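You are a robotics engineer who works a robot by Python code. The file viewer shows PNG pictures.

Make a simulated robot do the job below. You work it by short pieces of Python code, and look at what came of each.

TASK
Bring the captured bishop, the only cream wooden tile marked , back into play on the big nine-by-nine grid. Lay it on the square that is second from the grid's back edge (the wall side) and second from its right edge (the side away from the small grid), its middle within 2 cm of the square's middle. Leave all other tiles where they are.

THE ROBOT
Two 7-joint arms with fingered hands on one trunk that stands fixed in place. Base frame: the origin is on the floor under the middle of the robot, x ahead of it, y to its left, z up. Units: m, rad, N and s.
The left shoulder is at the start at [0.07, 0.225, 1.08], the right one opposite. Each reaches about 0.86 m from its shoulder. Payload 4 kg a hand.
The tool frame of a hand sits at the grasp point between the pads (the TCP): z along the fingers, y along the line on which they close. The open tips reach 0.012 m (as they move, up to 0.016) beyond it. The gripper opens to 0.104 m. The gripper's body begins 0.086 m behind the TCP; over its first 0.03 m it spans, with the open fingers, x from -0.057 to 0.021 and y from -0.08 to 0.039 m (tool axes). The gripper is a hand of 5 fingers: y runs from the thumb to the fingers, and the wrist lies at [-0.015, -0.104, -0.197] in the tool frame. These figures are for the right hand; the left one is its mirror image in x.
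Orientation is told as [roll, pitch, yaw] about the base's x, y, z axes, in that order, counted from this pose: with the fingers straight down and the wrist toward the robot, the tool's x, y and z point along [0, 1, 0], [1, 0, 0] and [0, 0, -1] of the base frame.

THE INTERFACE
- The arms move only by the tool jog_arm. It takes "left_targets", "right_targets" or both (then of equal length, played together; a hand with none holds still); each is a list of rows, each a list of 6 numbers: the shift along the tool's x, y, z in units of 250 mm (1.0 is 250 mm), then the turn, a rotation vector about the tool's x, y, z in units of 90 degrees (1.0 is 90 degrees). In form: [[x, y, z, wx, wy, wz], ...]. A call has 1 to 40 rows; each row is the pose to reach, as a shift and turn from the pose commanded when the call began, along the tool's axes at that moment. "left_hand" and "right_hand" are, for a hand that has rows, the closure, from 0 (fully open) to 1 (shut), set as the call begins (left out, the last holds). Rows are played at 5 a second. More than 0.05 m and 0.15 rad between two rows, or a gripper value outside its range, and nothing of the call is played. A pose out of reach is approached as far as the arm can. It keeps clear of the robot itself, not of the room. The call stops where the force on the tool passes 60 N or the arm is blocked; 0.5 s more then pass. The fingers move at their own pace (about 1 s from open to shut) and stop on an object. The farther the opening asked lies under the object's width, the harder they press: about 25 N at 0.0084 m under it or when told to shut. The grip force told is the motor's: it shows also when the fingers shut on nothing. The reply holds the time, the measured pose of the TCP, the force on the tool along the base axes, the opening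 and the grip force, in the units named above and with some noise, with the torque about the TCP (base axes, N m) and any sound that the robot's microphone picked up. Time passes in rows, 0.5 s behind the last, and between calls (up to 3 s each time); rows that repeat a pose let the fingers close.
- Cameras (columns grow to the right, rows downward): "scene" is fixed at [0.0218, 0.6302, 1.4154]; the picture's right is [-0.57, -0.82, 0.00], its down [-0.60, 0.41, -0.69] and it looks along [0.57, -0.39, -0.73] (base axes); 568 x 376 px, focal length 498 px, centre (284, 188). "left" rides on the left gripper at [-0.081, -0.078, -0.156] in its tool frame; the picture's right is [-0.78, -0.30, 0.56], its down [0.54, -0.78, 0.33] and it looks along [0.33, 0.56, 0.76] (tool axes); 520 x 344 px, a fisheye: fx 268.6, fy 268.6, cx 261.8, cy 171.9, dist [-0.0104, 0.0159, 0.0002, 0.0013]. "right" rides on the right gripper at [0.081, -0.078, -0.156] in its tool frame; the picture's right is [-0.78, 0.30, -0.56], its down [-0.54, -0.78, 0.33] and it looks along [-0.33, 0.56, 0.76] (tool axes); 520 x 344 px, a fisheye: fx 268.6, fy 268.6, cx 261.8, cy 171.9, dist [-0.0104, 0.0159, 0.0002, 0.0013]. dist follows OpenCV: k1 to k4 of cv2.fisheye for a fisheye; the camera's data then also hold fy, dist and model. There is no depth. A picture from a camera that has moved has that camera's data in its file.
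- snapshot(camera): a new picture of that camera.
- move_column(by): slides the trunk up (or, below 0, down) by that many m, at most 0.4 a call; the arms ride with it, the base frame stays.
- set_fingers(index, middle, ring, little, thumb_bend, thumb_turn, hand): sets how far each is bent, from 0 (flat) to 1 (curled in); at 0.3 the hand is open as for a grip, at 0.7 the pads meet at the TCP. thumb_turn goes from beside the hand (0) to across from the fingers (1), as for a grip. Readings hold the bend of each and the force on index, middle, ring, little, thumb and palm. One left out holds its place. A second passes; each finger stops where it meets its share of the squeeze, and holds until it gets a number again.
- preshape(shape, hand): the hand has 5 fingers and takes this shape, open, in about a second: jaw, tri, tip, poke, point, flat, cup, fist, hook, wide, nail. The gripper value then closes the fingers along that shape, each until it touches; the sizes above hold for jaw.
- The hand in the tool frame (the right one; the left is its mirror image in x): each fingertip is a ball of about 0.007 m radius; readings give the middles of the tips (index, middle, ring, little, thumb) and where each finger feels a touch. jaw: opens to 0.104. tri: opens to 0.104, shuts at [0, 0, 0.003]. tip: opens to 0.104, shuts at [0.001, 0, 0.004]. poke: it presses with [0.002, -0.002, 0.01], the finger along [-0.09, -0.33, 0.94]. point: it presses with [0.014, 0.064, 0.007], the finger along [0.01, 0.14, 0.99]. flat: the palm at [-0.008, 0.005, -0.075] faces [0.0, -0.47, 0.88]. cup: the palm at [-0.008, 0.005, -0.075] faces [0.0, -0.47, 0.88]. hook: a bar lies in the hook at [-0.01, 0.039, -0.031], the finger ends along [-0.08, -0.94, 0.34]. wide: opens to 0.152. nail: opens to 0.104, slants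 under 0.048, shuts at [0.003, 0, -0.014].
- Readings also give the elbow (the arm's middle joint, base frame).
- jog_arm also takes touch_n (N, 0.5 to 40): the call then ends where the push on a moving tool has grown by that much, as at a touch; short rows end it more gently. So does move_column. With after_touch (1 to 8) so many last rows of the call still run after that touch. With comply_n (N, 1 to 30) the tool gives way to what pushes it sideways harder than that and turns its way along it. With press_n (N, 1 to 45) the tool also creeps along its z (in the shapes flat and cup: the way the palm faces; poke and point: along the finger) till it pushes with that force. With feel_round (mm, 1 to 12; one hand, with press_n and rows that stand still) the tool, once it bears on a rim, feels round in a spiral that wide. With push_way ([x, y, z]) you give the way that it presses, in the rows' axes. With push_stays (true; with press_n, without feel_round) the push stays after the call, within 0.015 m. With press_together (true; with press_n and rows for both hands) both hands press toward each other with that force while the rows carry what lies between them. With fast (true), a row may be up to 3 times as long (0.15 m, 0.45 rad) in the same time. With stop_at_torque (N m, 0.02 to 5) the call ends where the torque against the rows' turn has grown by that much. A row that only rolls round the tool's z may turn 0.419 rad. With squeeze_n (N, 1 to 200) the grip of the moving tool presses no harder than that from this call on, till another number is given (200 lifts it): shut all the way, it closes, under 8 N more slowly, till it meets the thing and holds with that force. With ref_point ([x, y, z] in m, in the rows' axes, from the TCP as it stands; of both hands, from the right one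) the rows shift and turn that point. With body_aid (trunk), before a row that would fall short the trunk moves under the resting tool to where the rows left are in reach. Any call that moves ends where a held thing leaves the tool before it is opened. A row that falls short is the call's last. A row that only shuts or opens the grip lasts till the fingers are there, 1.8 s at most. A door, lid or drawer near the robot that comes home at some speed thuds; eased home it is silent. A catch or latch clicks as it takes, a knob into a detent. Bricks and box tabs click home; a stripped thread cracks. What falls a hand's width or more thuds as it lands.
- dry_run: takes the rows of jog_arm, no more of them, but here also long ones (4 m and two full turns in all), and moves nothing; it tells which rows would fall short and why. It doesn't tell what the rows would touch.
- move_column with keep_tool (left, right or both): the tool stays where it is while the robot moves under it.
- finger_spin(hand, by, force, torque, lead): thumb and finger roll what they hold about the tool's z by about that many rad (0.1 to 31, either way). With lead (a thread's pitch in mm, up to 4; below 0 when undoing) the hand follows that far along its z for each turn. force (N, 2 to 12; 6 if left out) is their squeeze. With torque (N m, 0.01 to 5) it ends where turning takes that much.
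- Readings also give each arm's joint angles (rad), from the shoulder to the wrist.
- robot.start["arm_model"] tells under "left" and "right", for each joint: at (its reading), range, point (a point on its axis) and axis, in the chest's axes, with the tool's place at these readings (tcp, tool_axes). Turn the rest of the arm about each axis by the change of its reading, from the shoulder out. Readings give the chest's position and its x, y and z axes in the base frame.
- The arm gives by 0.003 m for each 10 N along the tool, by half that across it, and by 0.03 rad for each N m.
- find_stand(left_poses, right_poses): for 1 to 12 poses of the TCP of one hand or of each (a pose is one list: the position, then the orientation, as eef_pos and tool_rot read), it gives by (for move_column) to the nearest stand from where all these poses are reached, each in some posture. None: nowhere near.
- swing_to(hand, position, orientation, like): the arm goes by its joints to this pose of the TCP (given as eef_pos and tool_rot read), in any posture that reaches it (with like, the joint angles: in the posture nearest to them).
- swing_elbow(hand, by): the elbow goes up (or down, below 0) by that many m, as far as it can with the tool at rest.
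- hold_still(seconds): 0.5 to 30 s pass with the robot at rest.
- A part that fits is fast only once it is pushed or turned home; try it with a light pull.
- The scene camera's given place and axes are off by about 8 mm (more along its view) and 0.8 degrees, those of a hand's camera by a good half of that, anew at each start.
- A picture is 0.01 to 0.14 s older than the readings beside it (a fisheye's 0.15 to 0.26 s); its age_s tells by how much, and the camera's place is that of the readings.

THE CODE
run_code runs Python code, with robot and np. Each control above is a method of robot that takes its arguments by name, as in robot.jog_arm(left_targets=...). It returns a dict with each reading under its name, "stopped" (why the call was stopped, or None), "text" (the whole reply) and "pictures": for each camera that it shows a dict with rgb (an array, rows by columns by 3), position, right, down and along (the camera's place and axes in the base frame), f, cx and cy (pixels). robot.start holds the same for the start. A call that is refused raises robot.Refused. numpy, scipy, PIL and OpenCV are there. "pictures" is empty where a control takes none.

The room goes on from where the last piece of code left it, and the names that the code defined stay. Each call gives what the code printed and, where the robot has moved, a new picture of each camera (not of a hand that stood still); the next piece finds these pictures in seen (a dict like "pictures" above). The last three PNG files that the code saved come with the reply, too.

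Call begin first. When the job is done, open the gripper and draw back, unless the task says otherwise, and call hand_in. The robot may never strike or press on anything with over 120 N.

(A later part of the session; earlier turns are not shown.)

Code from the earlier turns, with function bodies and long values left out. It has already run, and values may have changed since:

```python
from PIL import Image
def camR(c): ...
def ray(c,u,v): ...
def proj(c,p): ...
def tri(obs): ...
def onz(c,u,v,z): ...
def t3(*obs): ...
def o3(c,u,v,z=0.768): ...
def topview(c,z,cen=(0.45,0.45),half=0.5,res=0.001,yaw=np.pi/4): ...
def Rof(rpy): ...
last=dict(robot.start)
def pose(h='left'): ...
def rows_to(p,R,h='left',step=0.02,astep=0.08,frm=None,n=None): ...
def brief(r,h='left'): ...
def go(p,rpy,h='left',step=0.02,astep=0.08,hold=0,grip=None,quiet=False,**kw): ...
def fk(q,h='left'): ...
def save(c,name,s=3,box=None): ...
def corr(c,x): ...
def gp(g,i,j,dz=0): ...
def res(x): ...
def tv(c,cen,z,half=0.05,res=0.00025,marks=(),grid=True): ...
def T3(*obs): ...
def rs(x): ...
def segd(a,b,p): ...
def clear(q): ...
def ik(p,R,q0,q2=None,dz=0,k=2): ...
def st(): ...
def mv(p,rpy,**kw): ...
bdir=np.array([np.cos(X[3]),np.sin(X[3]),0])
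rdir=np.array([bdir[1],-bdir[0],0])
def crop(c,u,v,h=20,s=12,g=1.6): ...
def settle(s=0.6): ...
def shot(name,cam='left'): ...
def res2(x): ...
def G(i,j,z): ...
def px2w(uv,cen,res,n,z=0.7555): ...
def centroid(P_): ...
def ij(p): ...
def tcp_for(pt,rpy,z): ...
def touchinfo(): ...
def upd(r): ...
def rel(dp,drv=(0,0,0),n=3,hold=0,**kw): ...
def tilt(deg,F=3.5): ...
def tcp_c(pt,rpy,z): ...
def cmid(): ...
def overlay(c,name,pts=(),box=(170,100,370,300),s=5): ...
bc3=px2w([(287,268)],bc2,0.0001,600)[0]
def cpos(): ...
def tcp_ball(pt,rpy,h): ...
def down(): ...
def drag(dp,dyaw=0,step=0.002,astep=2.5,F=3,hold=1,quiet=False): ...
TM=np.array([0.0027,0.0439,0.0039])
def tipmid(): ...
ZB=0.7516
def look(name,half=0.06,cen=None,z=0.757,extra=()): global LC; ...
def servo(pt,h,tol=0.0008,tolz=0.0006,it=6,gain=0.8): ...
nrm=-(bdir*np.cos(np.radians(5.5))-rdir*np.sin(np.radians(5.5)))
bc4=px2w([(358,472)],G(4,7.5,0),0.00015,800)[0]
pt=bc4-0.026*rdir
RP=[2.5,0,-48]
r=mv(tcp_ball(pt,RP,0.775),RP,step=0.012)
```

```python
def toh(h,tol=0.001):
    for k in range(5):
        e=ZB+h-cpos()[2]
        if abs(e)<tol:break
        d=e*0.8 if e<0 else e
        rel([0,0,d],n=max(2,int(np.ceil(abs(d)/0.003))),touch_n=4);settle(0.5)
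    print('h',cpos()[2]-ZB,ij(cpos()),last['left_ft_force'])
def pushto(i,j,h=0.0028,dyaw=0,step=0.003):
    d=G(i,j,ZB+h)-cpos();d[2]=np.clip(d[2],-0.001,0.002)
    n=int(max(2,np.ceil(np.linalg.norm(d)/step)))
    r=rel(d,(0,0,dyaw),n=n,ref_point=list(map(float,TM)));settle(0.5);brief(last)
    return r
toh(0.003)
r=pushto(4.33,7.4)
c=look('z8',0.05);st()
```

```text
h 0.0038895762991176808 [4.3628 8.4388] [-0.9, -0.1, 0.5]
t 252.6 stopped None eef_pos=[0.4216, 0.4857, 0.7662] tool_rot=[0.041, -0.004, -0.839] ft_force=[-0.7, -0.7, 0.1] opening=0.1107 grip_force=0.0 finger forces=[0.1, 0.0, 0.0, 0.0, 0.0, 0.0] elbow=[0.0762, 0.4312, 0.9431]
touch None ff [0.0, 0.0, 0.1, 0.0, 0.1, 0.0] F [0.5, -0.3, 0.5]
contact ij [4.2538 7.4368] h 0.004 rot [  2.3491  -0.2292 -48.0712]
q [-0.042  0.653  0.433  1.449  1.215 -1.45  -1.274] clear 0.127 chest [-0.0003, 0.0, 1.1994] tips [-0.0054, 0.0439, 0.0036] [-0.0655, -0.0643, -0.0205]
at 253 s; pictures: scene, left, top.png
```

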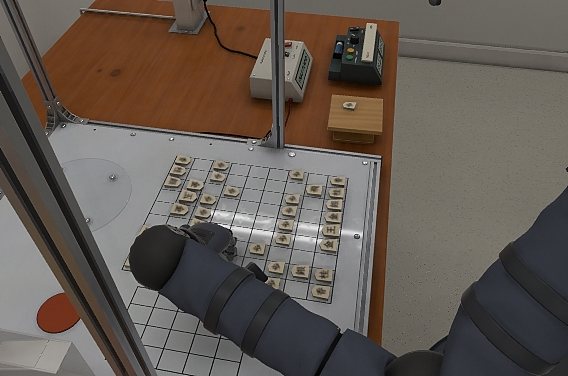

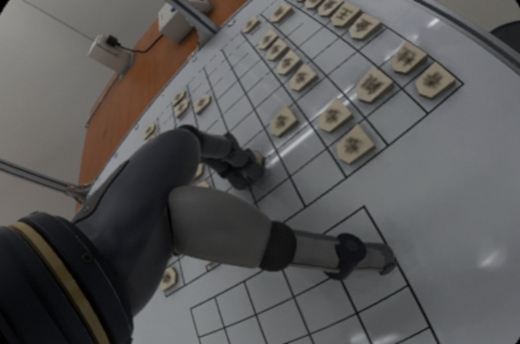

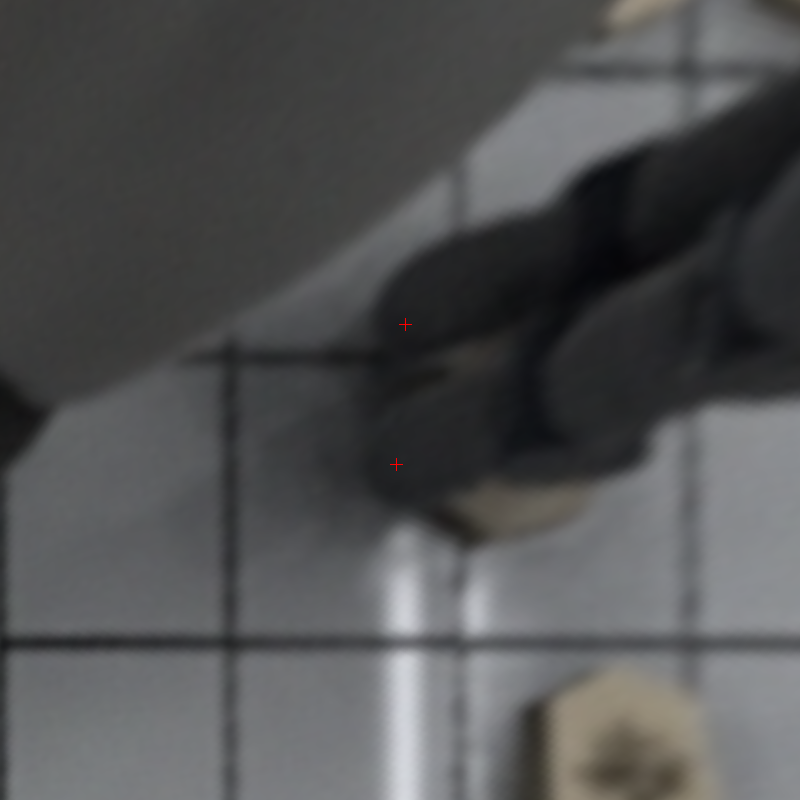

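```python
def pushto(i,j,h=0.0022,dyaw=0,step=0.003):
    d=G(i,j,ZB+h)-cpos();d[2]=np.clip(d[2],-0.002,0.002)
    n=int(max(2,np.ceil(np.linalg.norm(d)/step)))
    r=rel(d,(0,0,dyaw),n=n,ref_point=list(map(float,TM)));settle(0.5);brief(last)
    return r
r=pushto(4.32,6.5)
r=pushto(4.42,5.4)
c=look('z9',0.05);st()
```

```text
t 256.0 stopped None eef_pos=[0.4372, 0.4647, 0.7617] tool_rot=[0.041, -0.004, -0.839] ft_force=[0.3, 0.0, 0.3] opening=0.1107 grip_force=0.0 finger forces=[0.1, 0.1, 0.0, 0.0, 0.1, 0.0] elbow=[0.0882, 0.4274, 0.9382]
t 259.2 stopped None eef_pos=[0.4614, 0.4372, 0.7665] tool_rot=[0.041, -0.004, -0.839] ft_force=[0.0, 0.2, -0.3] opening=0.1107 grip_force=0.1 finger forces=[0.1, 0.0, 0.0, 0.0, 0.0, 0.1] elbow=[0.1072, 0.4128, 0.9326]
touch None ff [0.1, 0.0, 0.0, 0.0, 0.0, 0.0] F [0.0, 0.3, 0.3]
contact ij [4.4117 5.3484] h 0.0043 rot [  2.3491  -0.2292 -48.0712]
q [ 0.063  0.592  0.318  1.482  1.117 -1.428 -1.164] clear 0.175 chest [-0.0003, 0.0, 1.199] tips [-0.0054, 0.0439, 0.0036] [-0.0655, -0.0643, -0.0205]
at 260 s; pictures: scene, left, top.png
```

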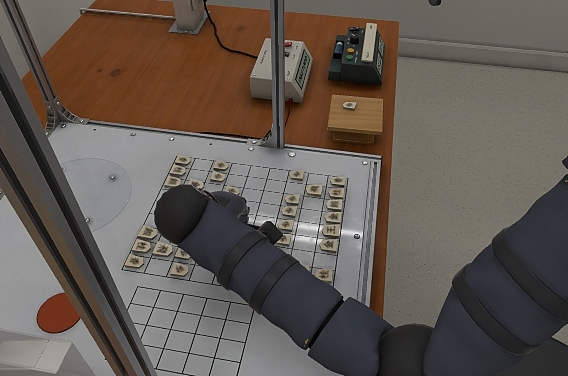

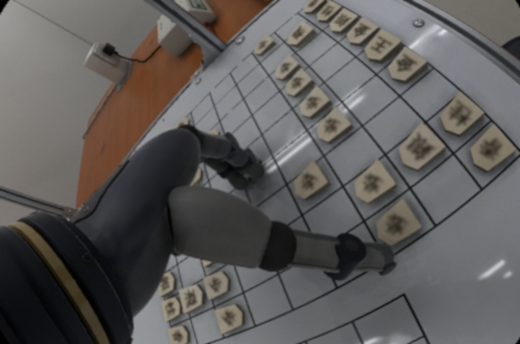

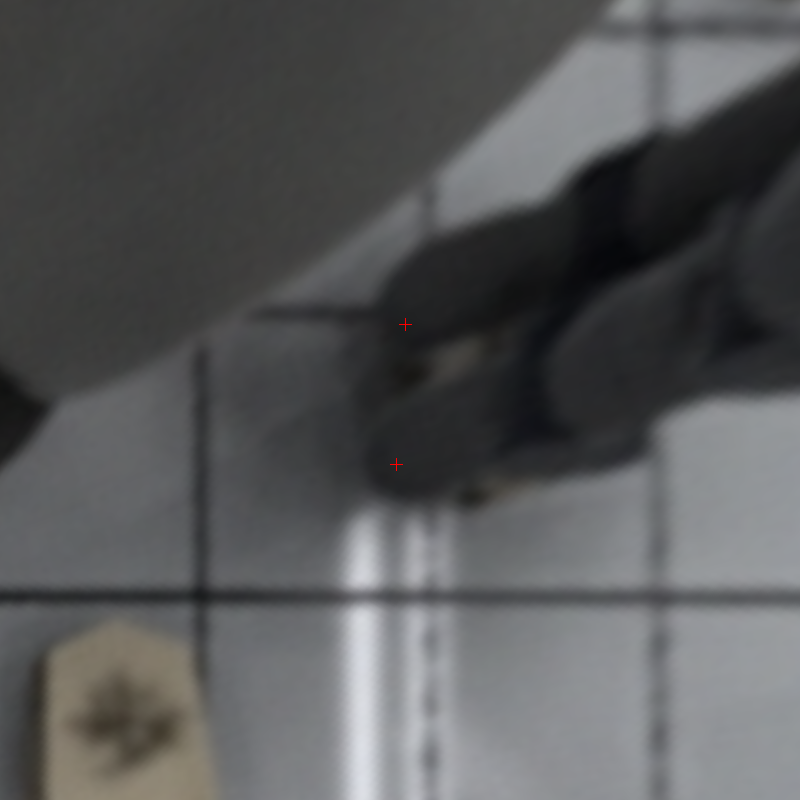

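```python
r=rel(-0.004*rdir+[0,0,0.002],n=2);r=rel([0,0,0.012],n=3);r=rel(-0.012*rdir+0.022*bdir+[0,0,0.008],n=4)
c=look('z10',0.06,cen=G(4.4,4.3,0));st()
```

```text
touch None ff [0.0, 0.0, 0.1, 0.0, 0.1, 0.1] F [0.8, -0.7, -0.3]
contact ij [3.8798 5.8381] h 0.0281 rot [  2.3491  -0.2292 -48.0712]
q [ 0.103  0.648  0.335  1.443  1.157 -1.473 -1.176] clear 0.158 chest [-0.0003, 0.0, 1.199] tips [-0.0054, 0.0439, 0.0036] [-0.0655, -0.0643, -0.0205]
at 264 s; pictures: scene, left, top.png
```

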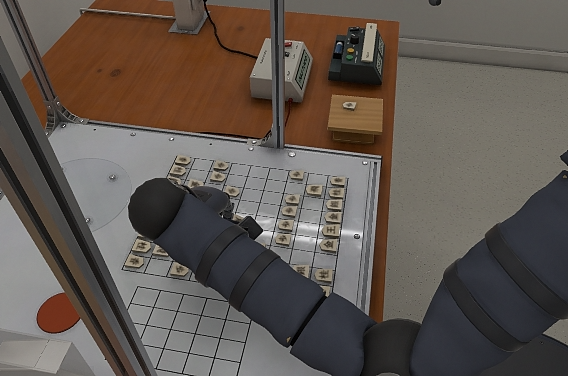

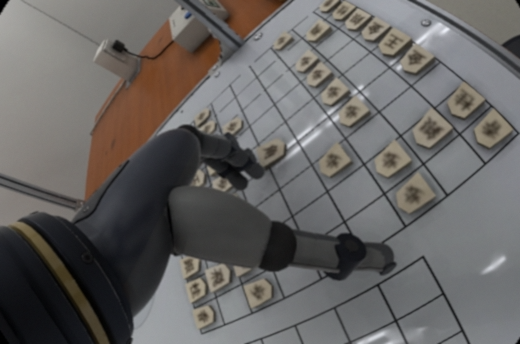

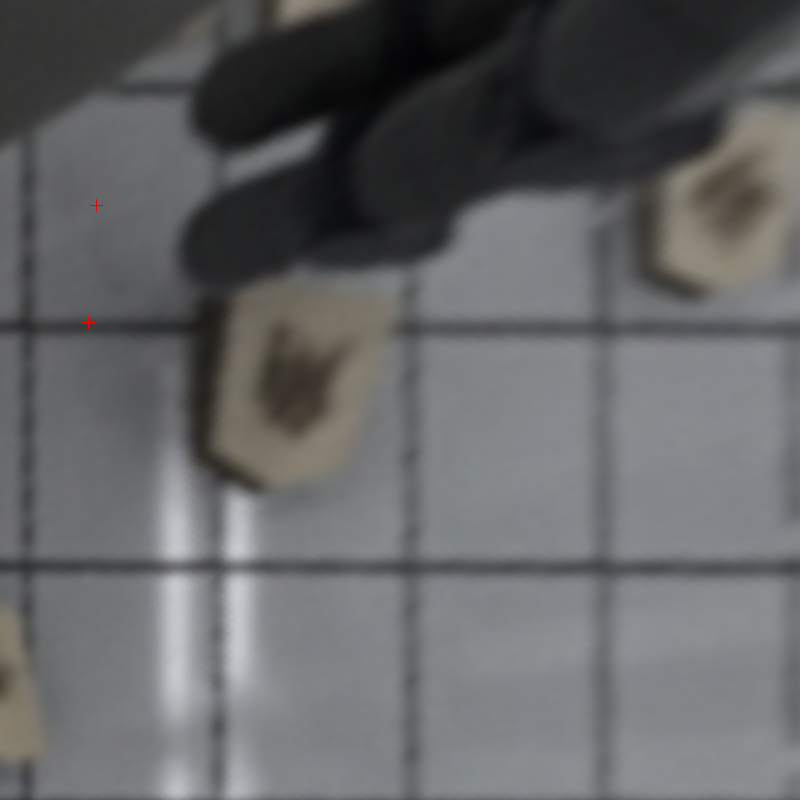

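```python
base=px2w([(312,292)],G(4.4,4.3,0),0.00015,800)[0];print(ij(base))
nrm=-(bdir*np.cos(np.radians(-5))-rdir*np.sin(np.radians(-5)))
pt=base-0.013*nrm
r=mv(tcp_ball(pt,[2.5,0,0],0.78),[2.5,0,0],step=0.012,astep=0.1);st()
RP=[2.5,0,40]
r=mv(tcp_ball(pt,RP,0.768),RP,step=0.012,astep=0.1);settle();st()
c=look('z11',0.05,cen=base)
```

```text
[3.9727 4.7316]
t 265.6 stopped None eef_pos=[0.4851, 0.4123, 0.7886] tool_rot=[0.048, 0.001, -0.001] ft_force=[-0.6, -0.5, -0.7] opening=0.1106 grip_force=0.1 finger forces=[0.0, 0.1, 0.0, 0.0, 0.1, 0.1] elbow=[0.0969, 0.3413, 0.8927]
q [ 0.021  0.339  0.344  1.822  0.447 -1.306 -0.255] clear 0.26 chest [-0.0006, -0.0004, 1.2] tips [-0.0054, 0.0439, 0.0036] [-0.0655, -0.0643, -0.0205]
t 267.5 stopped None eef_pos=[0.494, 0.3834, 0.7783] tool_rot=[0.042, -0.006, 0.7] ft_force=[0.7, -0.7, 0.2] opening=0.1107 grip_force=0.0 finger forces=[0.0, 0.0, 0.0, 0.1, 0.0, 0.0] elbow=[0.1124, 0.3028, 0.8805]
q [ 0.073  0.227  0.113  1.85  -0.175 -1.428  0.586] clear 0.334 chest [-0.0006, -0.0002, 1.2004] tips [-0.0054, 0.0439, 0.0036] [-0.0655, -0.0643, -0.0205]
touch None ff [0.0, 0.1, 0.0, 0.0, 0.0, 0.1] F [0.9, -1.1, 0.2]
contact ij [3.6512 4.7437] h 0.016 rot [ 2.521  -0.1719 39.8206]
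at 269 s; pictures: scene, left, top.png
```

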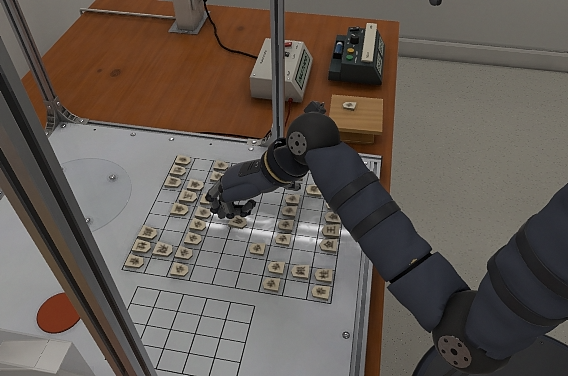

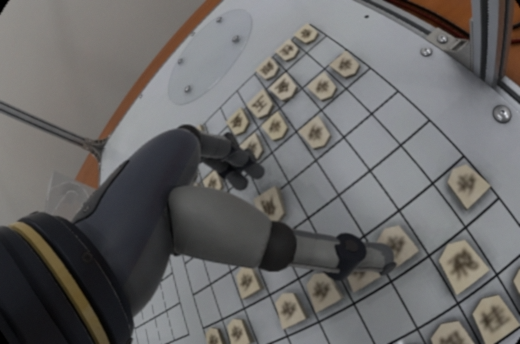

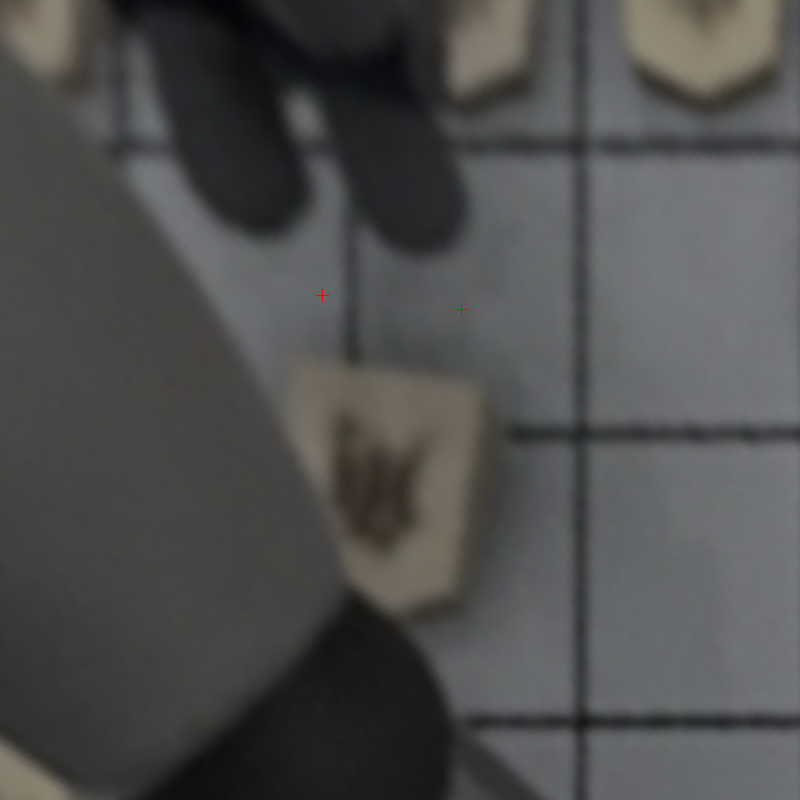

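```python
toh(0.0035,tol=0.0015)
r=rel(0.023*nrm,n=12);settle();brief(last)
c=look('z12',0.05);Image.open('top.png').save('a.png')
r=rel(-0.003*nrm+[0,0,0.002],n=2);r=rel([0,0,0.02],n=4);settle()
r=mv(tcp_ball(G(4.3,5.9,0),[2.5,0,0],0.782),[2.5,0,0],step=0.012,astep=0.1)
RP=[2.5,0,-48]
r=mv(tcp_ball(G(4.3,5.9,0),RP,0.778),RP,step=0.012,astep=0.1);st()
c=look('z13',0.06,cen=G(4.8,4.8,0))
```

```text
h 0.0028542530629082075 [3.6454 4.6941] [-0.5, -0.5, 0.2]
t 275.3 stopped None eef_pos=[0.4766, 0.3685, 0.7646] tool_rot=[0.044, -0.003, 0.695] ft_force=[0.4, -0.4, -0.4] opening=0.1106 grip_force=0.1 finger forces=[0.0, 0.1, 0.1, 0.1, 0.0, 0.1] elbow=[0.092, 0.2921, 0.8765]
touch None ff [0.0, 0.1, 0.0, 0.1, 0.1, 0.0] F [0.3, 0.0, -0.4]
contact ij [4.2566 4.7928] h 0.0024 rot [ 2.521  -0.1719 39.8206]
t 279.9 stopped None eef_pos=[0.4407, 0.4189, 0.7927] tool_rot=[0.04, 0.003, 0.004] ft_force=[-0.4, 0.0, -0.3] opening=0.1106 grip_force=0.1 finger forces=[0.0, 0.0, 0.0, 0.0, 0.0, 0.1] elbow=[0.034, 0.4074, 0.9304]
t 282.0 stopped None eef_pos=[0.4527, 0.4513, 0.7909] tool_rot=[0.046, -0.001, -0.837] ft_force=[-0.2, 0.0, 0.2] opening=0.1106 grip_force=0.0 finger forces=[0.1, 0.0, 0.0, 0.0, 0.0, 0.0] elbow=[0.0811, 0.475, 0.9871]
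q [-0.04   0.855  0.157  1.529  1.381 -1.237 -1.065] clear 0.134 chest [-0.0, 0.0006, 1.2005] tips [-0.0054, 0.0439, 0.0036] [-0.0655, -0.0643, -0.0205]
touch None ff [0.1, 0.0, 0.0, 0.0, 0.0, 0.0] F [0.3, -0.2, 0.0]
contact ij [4.3151 5.8839] h 0.0287 rot [  2.4637   0.0573 -47.8993]
at 283 s; pictures: scene, left, a.png, top.png
```

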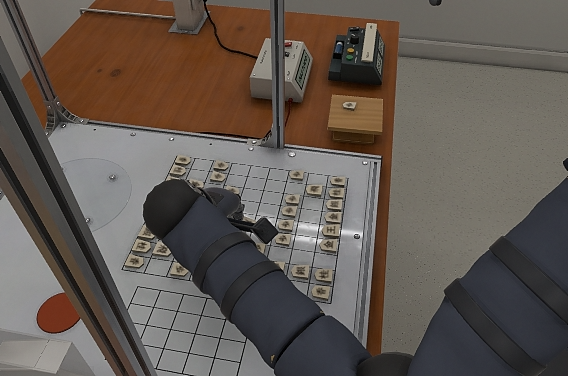

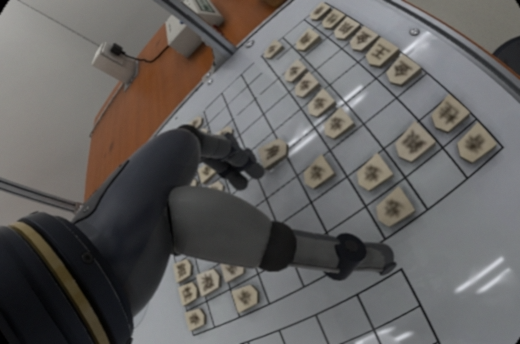

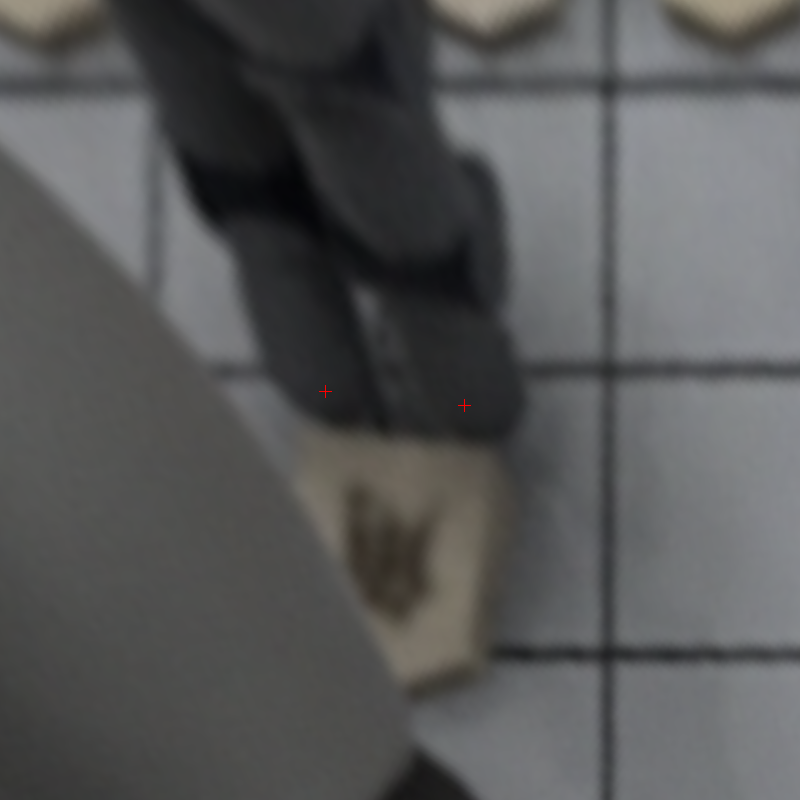

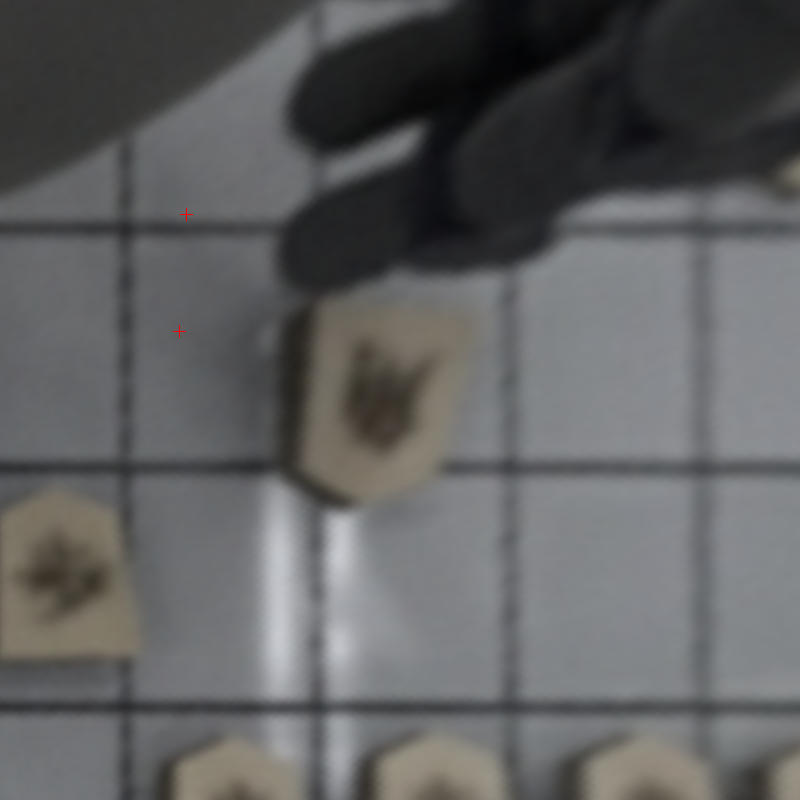

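```python
r=mv(tcp_ball(G(4.76,5.65,0),RP,0.766),RP,step=0.008);settle();print(ij(cpos()))
toh(0.003,tol=0.0015)
def push2(i,j,dz=0,dyaw=0,step=0.003):
    d=G(i,j,0)-cpos();d[2]=dz
    n=int(max(2,np.ceil(np.linalg.norm(d)/step)))
    r=rel(d,(0,0,dyaw),n=n,ref_point=list(map(float,TM)));settle(0.5);brief(last);print(ij(cpos()),cpos()[2]-ZB)
r=push2(4.76,4.9)
h=cpos()[2]-ZB
r=push2(4.76,3.5,dz=-0.0008 if h>0.0042 else 0)
c=look('z14',0.05);st()
```

```text
t 283.6 stopped None eef_pos=[0.4456, 0.435, 0.776] tool_rot=[0.043, 0.002, -0.836] ft_force=[0.1, 0.4, -0.4] opening=0.1106 grip_force=0.0 finger forces=[0.0, 0.0, 0.0, 0.0, 0.1, 0.0] elbow=[0.0744, 0.4706, 0.9793]
[4.7418 5.6595]
h 0.003475771117118498 [4.7146 5.6383] [-0.5, -0.2, 0.1]
t 289.1 stopped None eef_pos=[0.4615, 0.4168, 0.7645] tool_rot=[0.043, 0.001, -0.837] ft_force=[0.4, -0.1, -0.1] opening=0.1106 grip_force=0.1 finger forces=[0.0, 0.1, 0.1, 0.1, 0.1, 0.0] elbow=[0.0853, 0.4612, 0.9657]
[4.7915 4.8577] 0.00207577111711843
t 292.9 stopped None eef_pos=[0.4886, 0.3886, 0.7653] tool_rot=[0.043, 0.001, -0.837] ft_force=[0.1, 0.5, -0.3] opening=0.1106 grip_force=0.1 finger forces=[0.0, 0.1, 0.0, 0.1, 0.0, 0.1] elbow=[0.1167, 0.4489, 0.9634]
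[4.8082 3.5502] 0.002875771117118453
touch None ff [0.0, 0.1, 0.0, 0.1, 0.1, 0.1] F [0.1, 0.6, 1.2]
contact ij [4.8101 3.5526] h 0.0028 rot [  2.4637   0.0573 -47.9566]
q [ 0.099  0.747 -0.014  1.524  1.23  -1.185 -0.956] clear 0.18 chest [-0.0003, 0.0004, 1.2005] tips [-0.0054, 0.0439, 0.0036] [-0.0655, -0.0643, -0.0205]
at 293 s; pictures: scene, left, top.png
```

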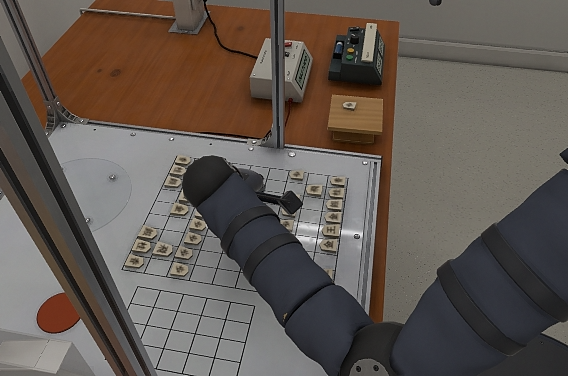

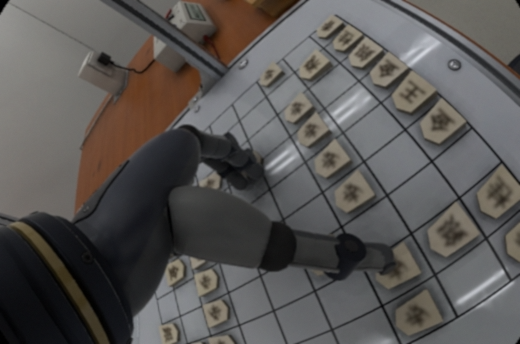

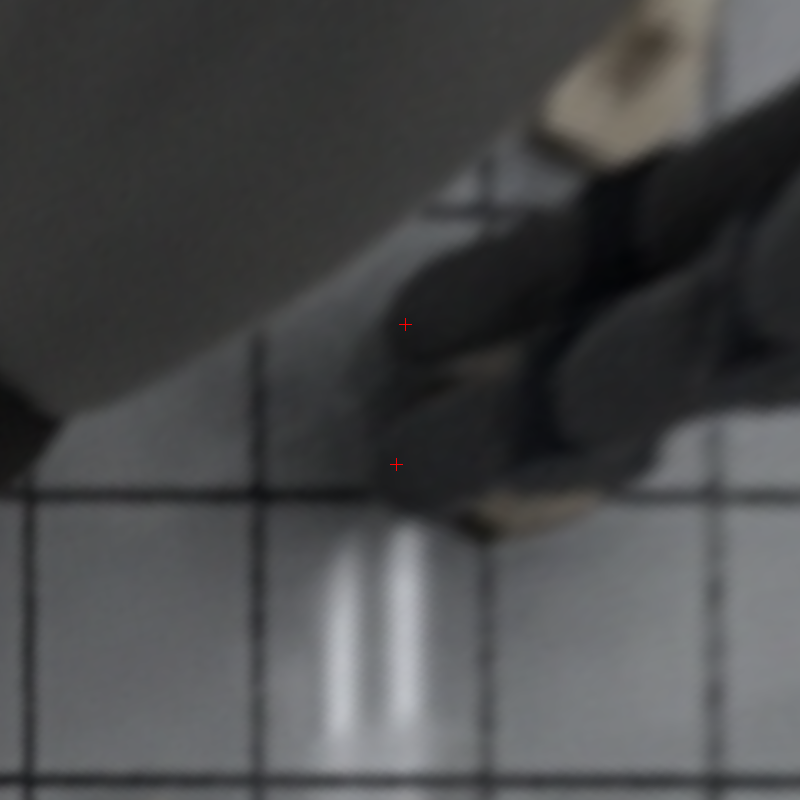

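```python
r=push2(4.79,2.3)
r=push2(4.70,1.15,dyaw=5,dz=-0.0006 if cpos()[2]-ZB>0.0042 else 0)
r=rel(-0.004*rdir+[0,0,0.002],n=2);r=rel([0,0,0.012],n=3);r=rel(-0.012*rdir+0.018*bdir+[0,0,0.012],n=4)
c=look('z15',0.08,cen=G(4.0,0,0));st()
```

```text
t 297.0 stopped None eef_pos=[0.5145, 0.3624, 0.7651] tool_rot=[0.044, 0.0, -0.837] ft_force=[-0.6, -0.4, 0.0] opening=0.1095 grip_force=0.0 finger forces=[0.0, 0.0, 0.0, 0.0, 0.1, 0.0] elbow=[0.1389, 0.4371, 0.9544]
[4.8099 2.3183] 0.002722536261884123
t 300.3 stopped None eef_pos=[0.5406, 0.3365, 0.7671] tool_rot=[0.047, -0.005, -0.752] ft_force=[-0.1, -0.5, 0.3] opening=0.1104 grip_force=0.1 finger forces=[0.0, 0.0, 0.0, 0.0, 0.0, 0.0] elbow=[0.1561, 0.4185, 0.9476]
[4.702  1.0958] 0.0049507062377393
touch None ff [0.1, 0.0, 0.0, 0.0, 0.0, 0.0] F [0.8, -0.4, 0.1]
contact ij [4.1908 1.5404] h 0.0295 rot [  2.7502  -0.2865 -43.0864]
q [ 0.283  0.686 -0.11   1.482  1.108 -1.203 -0.787] clear 0.206 chest [-0.0003, 0.0004, 1.2005] tips [-0.0061, 0.0425, 0.0042] [-0.0657, -0.0639, -0.0195]
at 304 s; pictures: scene, left, top.png
```

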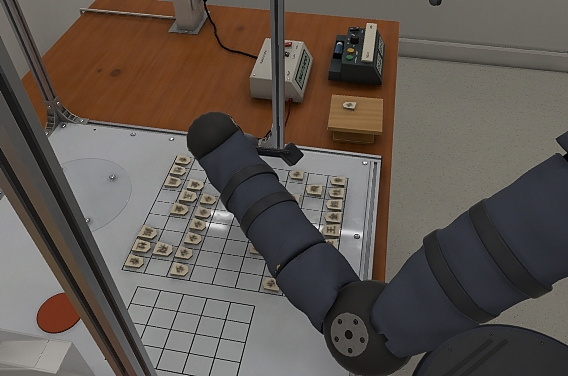

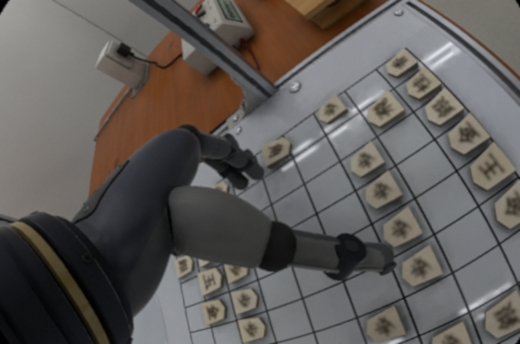

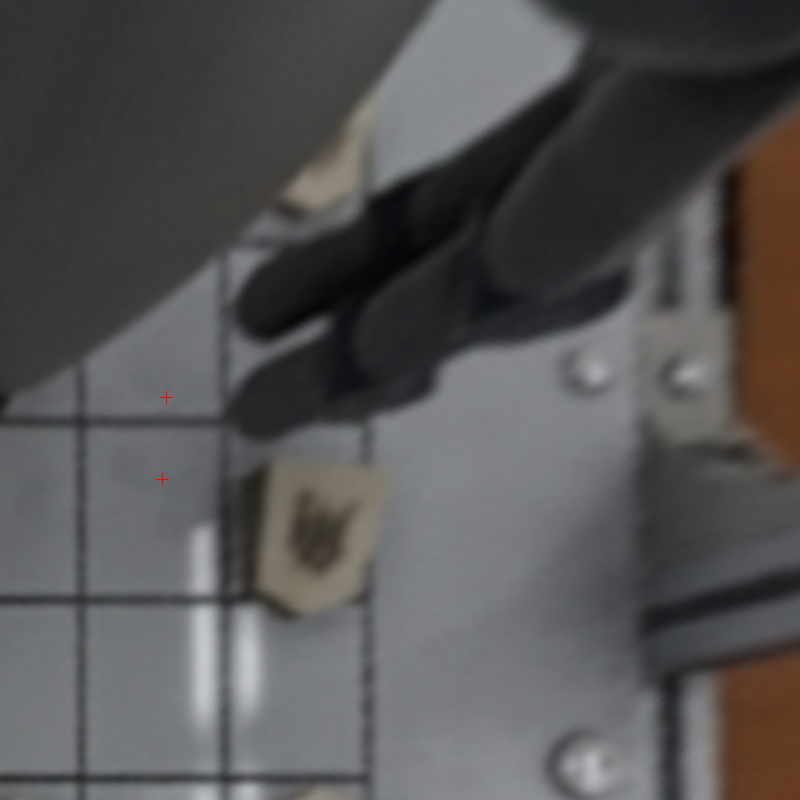

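```python
bc5=px2w([(320,531)],G(4.0,0,0),0.0002,800)[0];print(ij(bc5))
r=mv(tcp_ball(G(4.2,2.0,0),[0,0,-10],0.805),[0,0,-10],step=0.012,astep=0.1)
r=upd(robot.preshape(shape='point',hand='left'));settle(2.0);print(last['left_fingertips'],last['left_bend'])
TM=np.array([-0.0137,0.0633,0.0])
RP=[0,-12,-5]
r=mv(tcp_ball(bc5,RP,0.785),RP,step=0.012);settle();st()
r=mv(tcp_ball(bc5,RP,0.768),RP,step=0.005)
c=look('z16',0.05,cen=bc5);print(cpos()-bc5)
```

```text
[4.7008 0.5261]
t 305.3 stopped None eef_pos=[0.526, 0.35, 0.8159] tool_rot=[0.001, 0.006, -0.173] ft_force=[-0.1, -0.4, 1.0] opening=0.1104 grip_force=0.1 finger forces=[0.1, 0.0, 0.0, 0.1, 0.0, 0.0] elbow=[0.1283, 0.4083, 0.9356]
[[-0.0138, 0.0633, -0.0001], [0.0094, -0.0071, -0.0569], [0.0234, -0.0103, -0.0615], [0.0367, -0.0096, -0.0673], [-0.0191, 0.0312, -0.027]] [0.29, 1.0, 1.0, 1.0, 0.99, 0.87]
t 310.2 stopped None eef_pos=[0.5252, 0.3114, 0.7799] tool_rot=[-0.001, -0.211, -0.089] ft_force=[0.1, 0.3, -0.9] opening=0.0959 grip_force=0.0 finger forces=[0.0, 0.1, 0.0, 0.0, 0.0, 0.0] elbow=[0.0807, 0.3673, 0.9017]
q [-0.04   0.442  0.009  1.85   0.431 -0.932  0.028] clear 0.284 chest [-0.0004, 0.0003, 1.2001] tips [-0.0138, 0.0633, -0.0001] [-0.0191, 0.0312, -0.027]
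t 312.0 stopped None eef_pos=[0.5254, 0.3152, 0.7617] tool_rot=[0.0, -0.21, -0.08] ft_force=[0.5, -1.0, -0.3] opening=0.0959 grip_force=0.1 finger forces=[0.0, 0.0, 0.0, 0.0, 0.0, 0.0] elbow=[0.0736, 0.3647, 0.9005]
touch None ff [0.0, 0.0, 0.0, 0.0, 0.0, 0.0] F [0.0, 0.3, 0.3]
contact ij [4.7009 0.5383] h 0.016 rot [  0.     -12.0321  -4.5837]
[-0.0003  0.0003  0.0121]
at 313 s; pictures: scene, left, top.png
```

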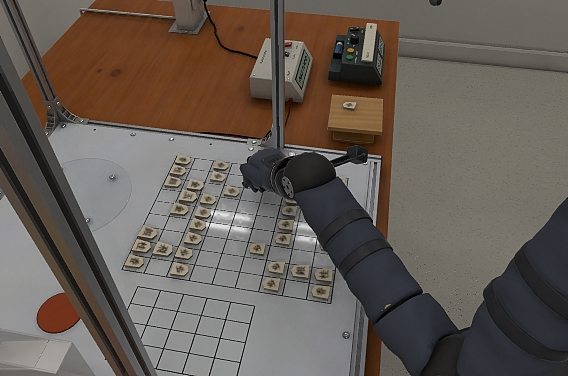

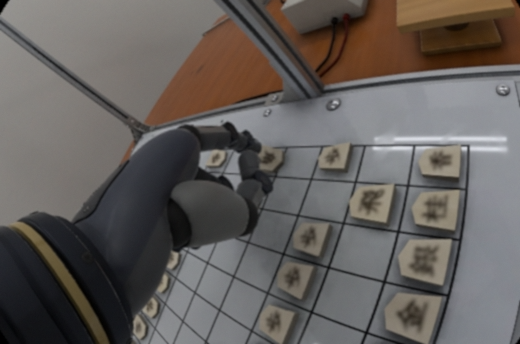

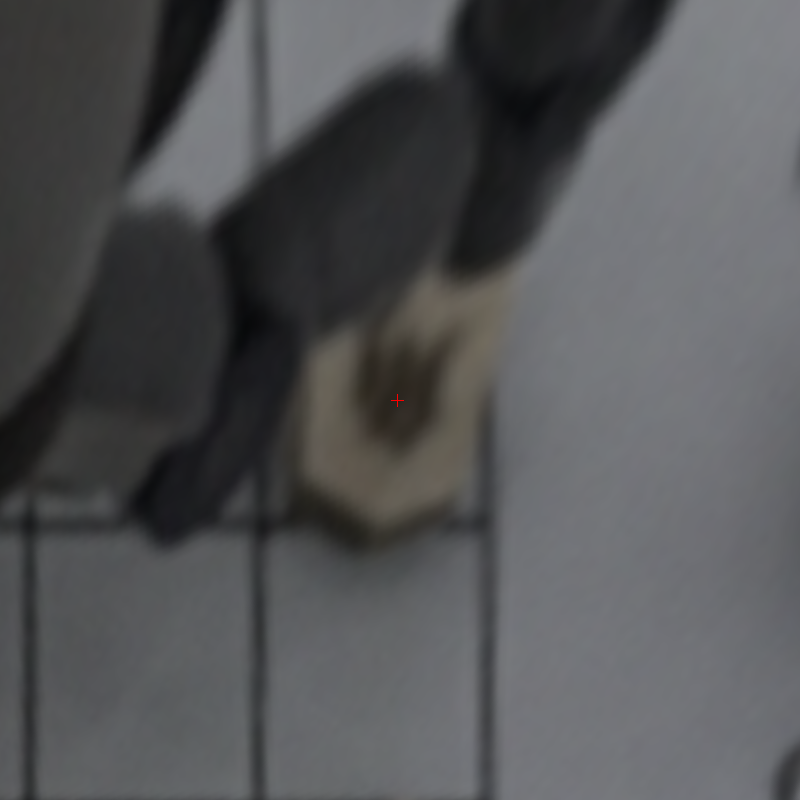

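```python
r=rel(0.001*bdir+[0,0,-0.006],n=3);r=rel([0,0,0],n=1,hold=9,press_n=3,push_way=down());brief(r);touchinfo();settle();print(cpos()-bc5)
def dragto(i,j,**kw):
    d=G(i,j,0)-cpos();d[2]=0;r=drag(d,**kw);settle(0.5);print(ij(cpos()),cpos()[2])
if last['left_finger forces'][0]>0.8: dragto(4.28,0.1)
c=look('z17',0.06)
```

```text
t 315.9 stopped None eef_pos=[0.5276, 0.3171, 0.7471] tool_rot=[-0.003, -0.219, -0.079] ft_force=[0.6, -0.5, 3.8] opening=0.0 grip_force=0.1 finger forces=[2.8, 0.0, 0.1, 0.0, 0.0, 0.1] elbow=[0.0732, 0.3622, 0.8979]
touch [[-0.014, 0.0634, 0.0046], None, None, None, None] ff [2.8, 0.0, 0.1, 0.0, 0.0, 0.1] F [0.6, -0.5, 3.8]
[ 0.0015  0.0015 -0.0012]
t 319.0 stopped None eef_pos=[0.5451, 0.317, 0.7486] tool_rot=[-0.001, -0.22, -0.083] ft_force=[0.3, -0.5, 2.9] opening=0.096 grip_force=0.1 finger forces=[2.7, 0.0, 0.0, 0.1, 0.1, 0.0] elbow=[0.0916, 0.3574, 0.9032]
touch [[-0.013, 0.0614, 0.0047], None, None, None, None] ff [2.7, 0.0, 0.0, 0.1, 0.1, 0.0] F [0.3, -0.5, 2.9]
[4.3092 0.1199] 0.7553273049338466
touch [[-0.0137, 0.0635, 0.0049], None, None, None, None] ff [2.7, 0.1, 0.1, 0.0, 0.1, 0.0] F [-1.6, 0.0, 3.7]
contact ij [4.3073 0.1176] h 0.0037 rot [ -0.0573 -12.6051  -4.7555]
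at 320 s; pictures: scene, left, top.png
```

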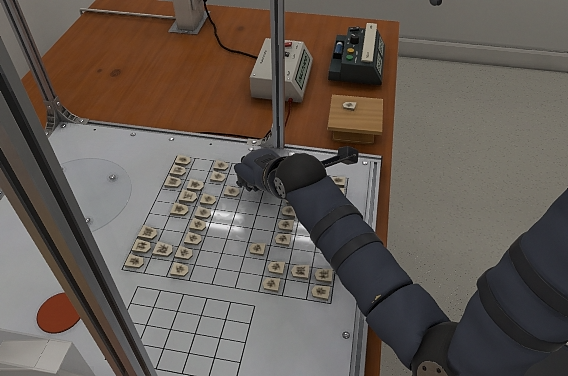

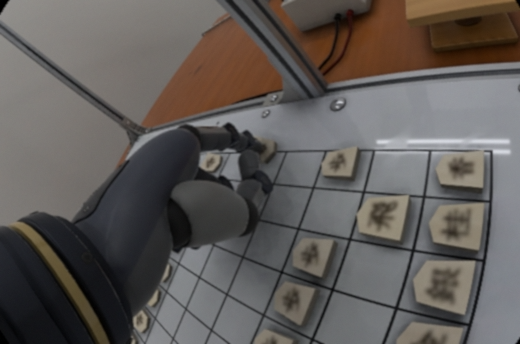

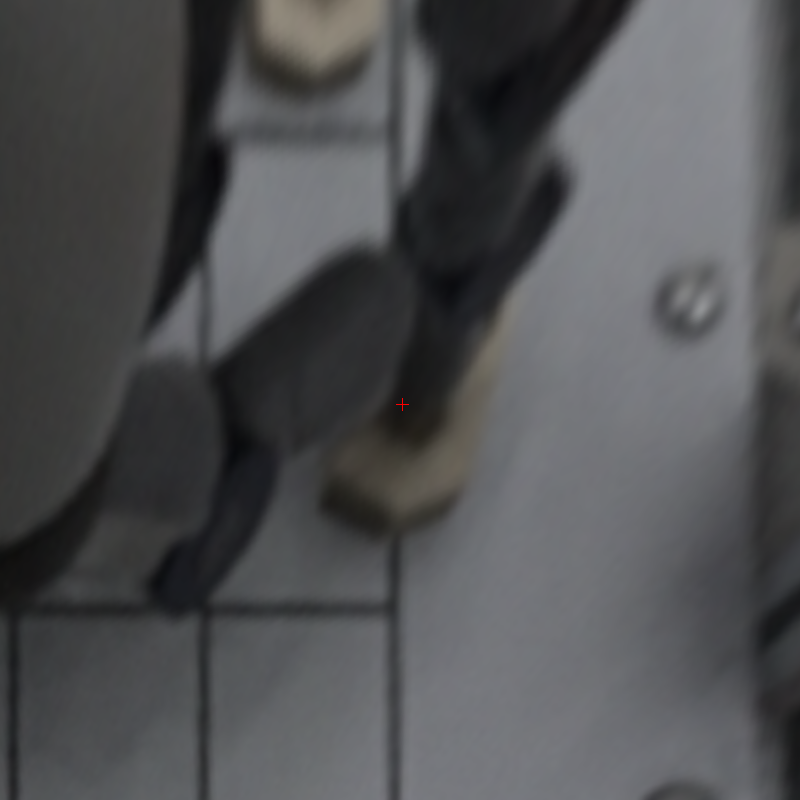

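```python
dragto(3.62,-0.55,dyaw=5)
c=look('z18',0.06)
```

```text
t 324.2 stopped None eef_pos=[0.5762, 0.3155, 0.7479] tool_rot=[-0.003, -0.223, 0.005] ft_force=[0.4, -0.5, 2.7] opening=0.0002 grip_force=0.0 finger forces=[2.4, 0.1, 0.0, 0.1, 0.0, 0.1] elbow=[0.1223, 0.3344, 0.8917]
touch [[-0.0137, 0.0615, 0.005], None, None, None, None] ff [2.4, 0.1, 0.0, 0.1, 0.0, 0.1] F [0.4, -0.5, 2.7]
[ 3.6234 -0.5542] 0.7553641836077162
touch [[-0.0134, 0.0618, 0.0055], None, None, None, None] ff [2.0, 0.1, 0.1, 0.0, 0.1, 0.0] F [0.6, -0.1, 1.7]
contact ij [ 3.6329 -0.566 ] h 0.0036 rot [ -0.1146 -12.7197   0.3438]
at 325 s; pictures: scene, left, top.png
```

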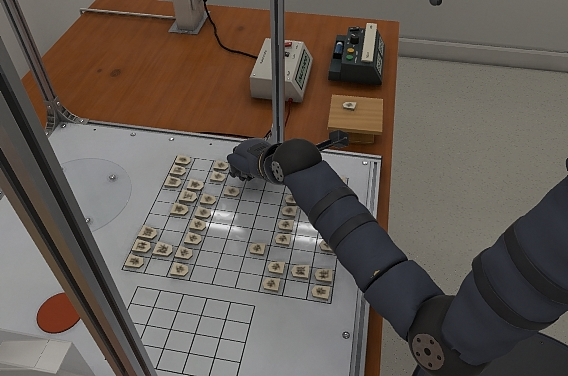

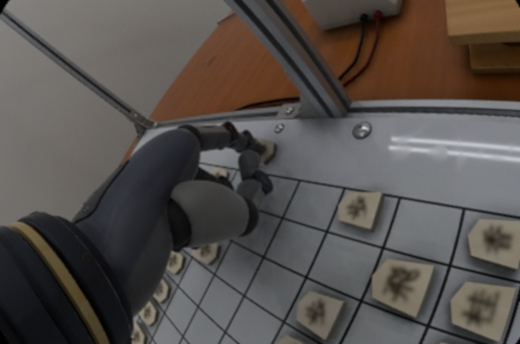

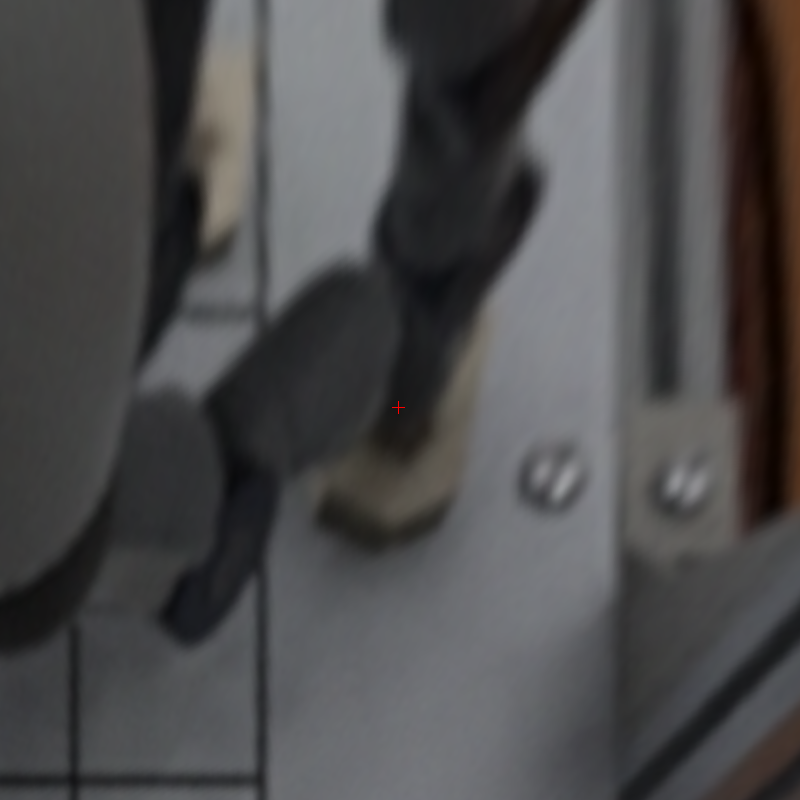

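```python
dragto(2.6,-0.58,dyaw=2)
c=look('z19',0.06);Image.open('top.png').save('a.png')
dragto(1.62,-0.58,dyaw=2)
r=rel([0,0,0.006],n=4);r=rel([0,0,0.022],n=4);r=rel(0.02*bdir+[0,0,0.005],n=3)
c=look('z20',0.07,cen=G(1.5,0.5,0));st()
```

```text
t 329.6 stopped None eef_pos=[0.6025, 0.3404, 0.7483] tool_rot=[-0.002, -0.225, 0.034] ft_force=[-1.1, -1.6, 4.4] opening=0.0962 grip_force=0.1 finger forces=[3.1, 0.1, 0.1, 0.0, 0.0, 0.1] elbow=[0.1495, 0.3383, 0.899]
touch [[-0.0138, 0.062, 0.0055], None, None, None, None] ff [3.1, 0.1, 0.1, 0.0, 0.0, 0.1] F [-1.1, -1.6, 4.4]
[ 2.6034 -0.5358] 0.7553609212049303
touch [[-0.0127, 0.0619, 0.0048], None, None, None, None] ff [2.5, 0.1, 0.0, 0.1, 0.1, 0.0] F [0.2, -1.1, 2.2]
contact ij [ 2.6013 -0.5338] h 0.0033 rot [  0.     -12.777    2.2345]
t 334.9 stopped None eef_pos=[0.6296, 0.3624, 0.7481] tool_rot=[0.006, -0.221, 0.066] ft_force=[-0.3, -0.7, 2.9] opening=0.0962 grip_force=0.2 finger forces=[2.7, 0.0, 0.0, 0.0, 0.1, 0.0] elbow=[0.1735, 0.3453, 0.9083]
touch [[-0.0127, 0.0617, 0.0051], None, None, None, None] ff [2.7, 0.0, 0.0, 0.0, 0.1, 0.0] F [-0.3, -0.7, 2.9]
[ 1.6309 -0.6144] 0.7549572737960016
touch None ff [0.0, 0.0, 0.1, 0.1, 0.0, 0.1] F [0.8, 0.3, -0.4]
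contact ij [ 1.0681 -0.5885] h 0.035 rot [  0.2865 -12.3759   4.068 ]
q [ 0.344  0.407 -0.021  1.374  0.379 -0.864  0.012] clear 0.285 chest [-0.0002, -0.001, 1.2008] tips [-0.0149, 0.062, -0.0004] [-0.0191, 0.0312, -0.027]
at 339 s; pictures: scene, left, a.png, top.png
```

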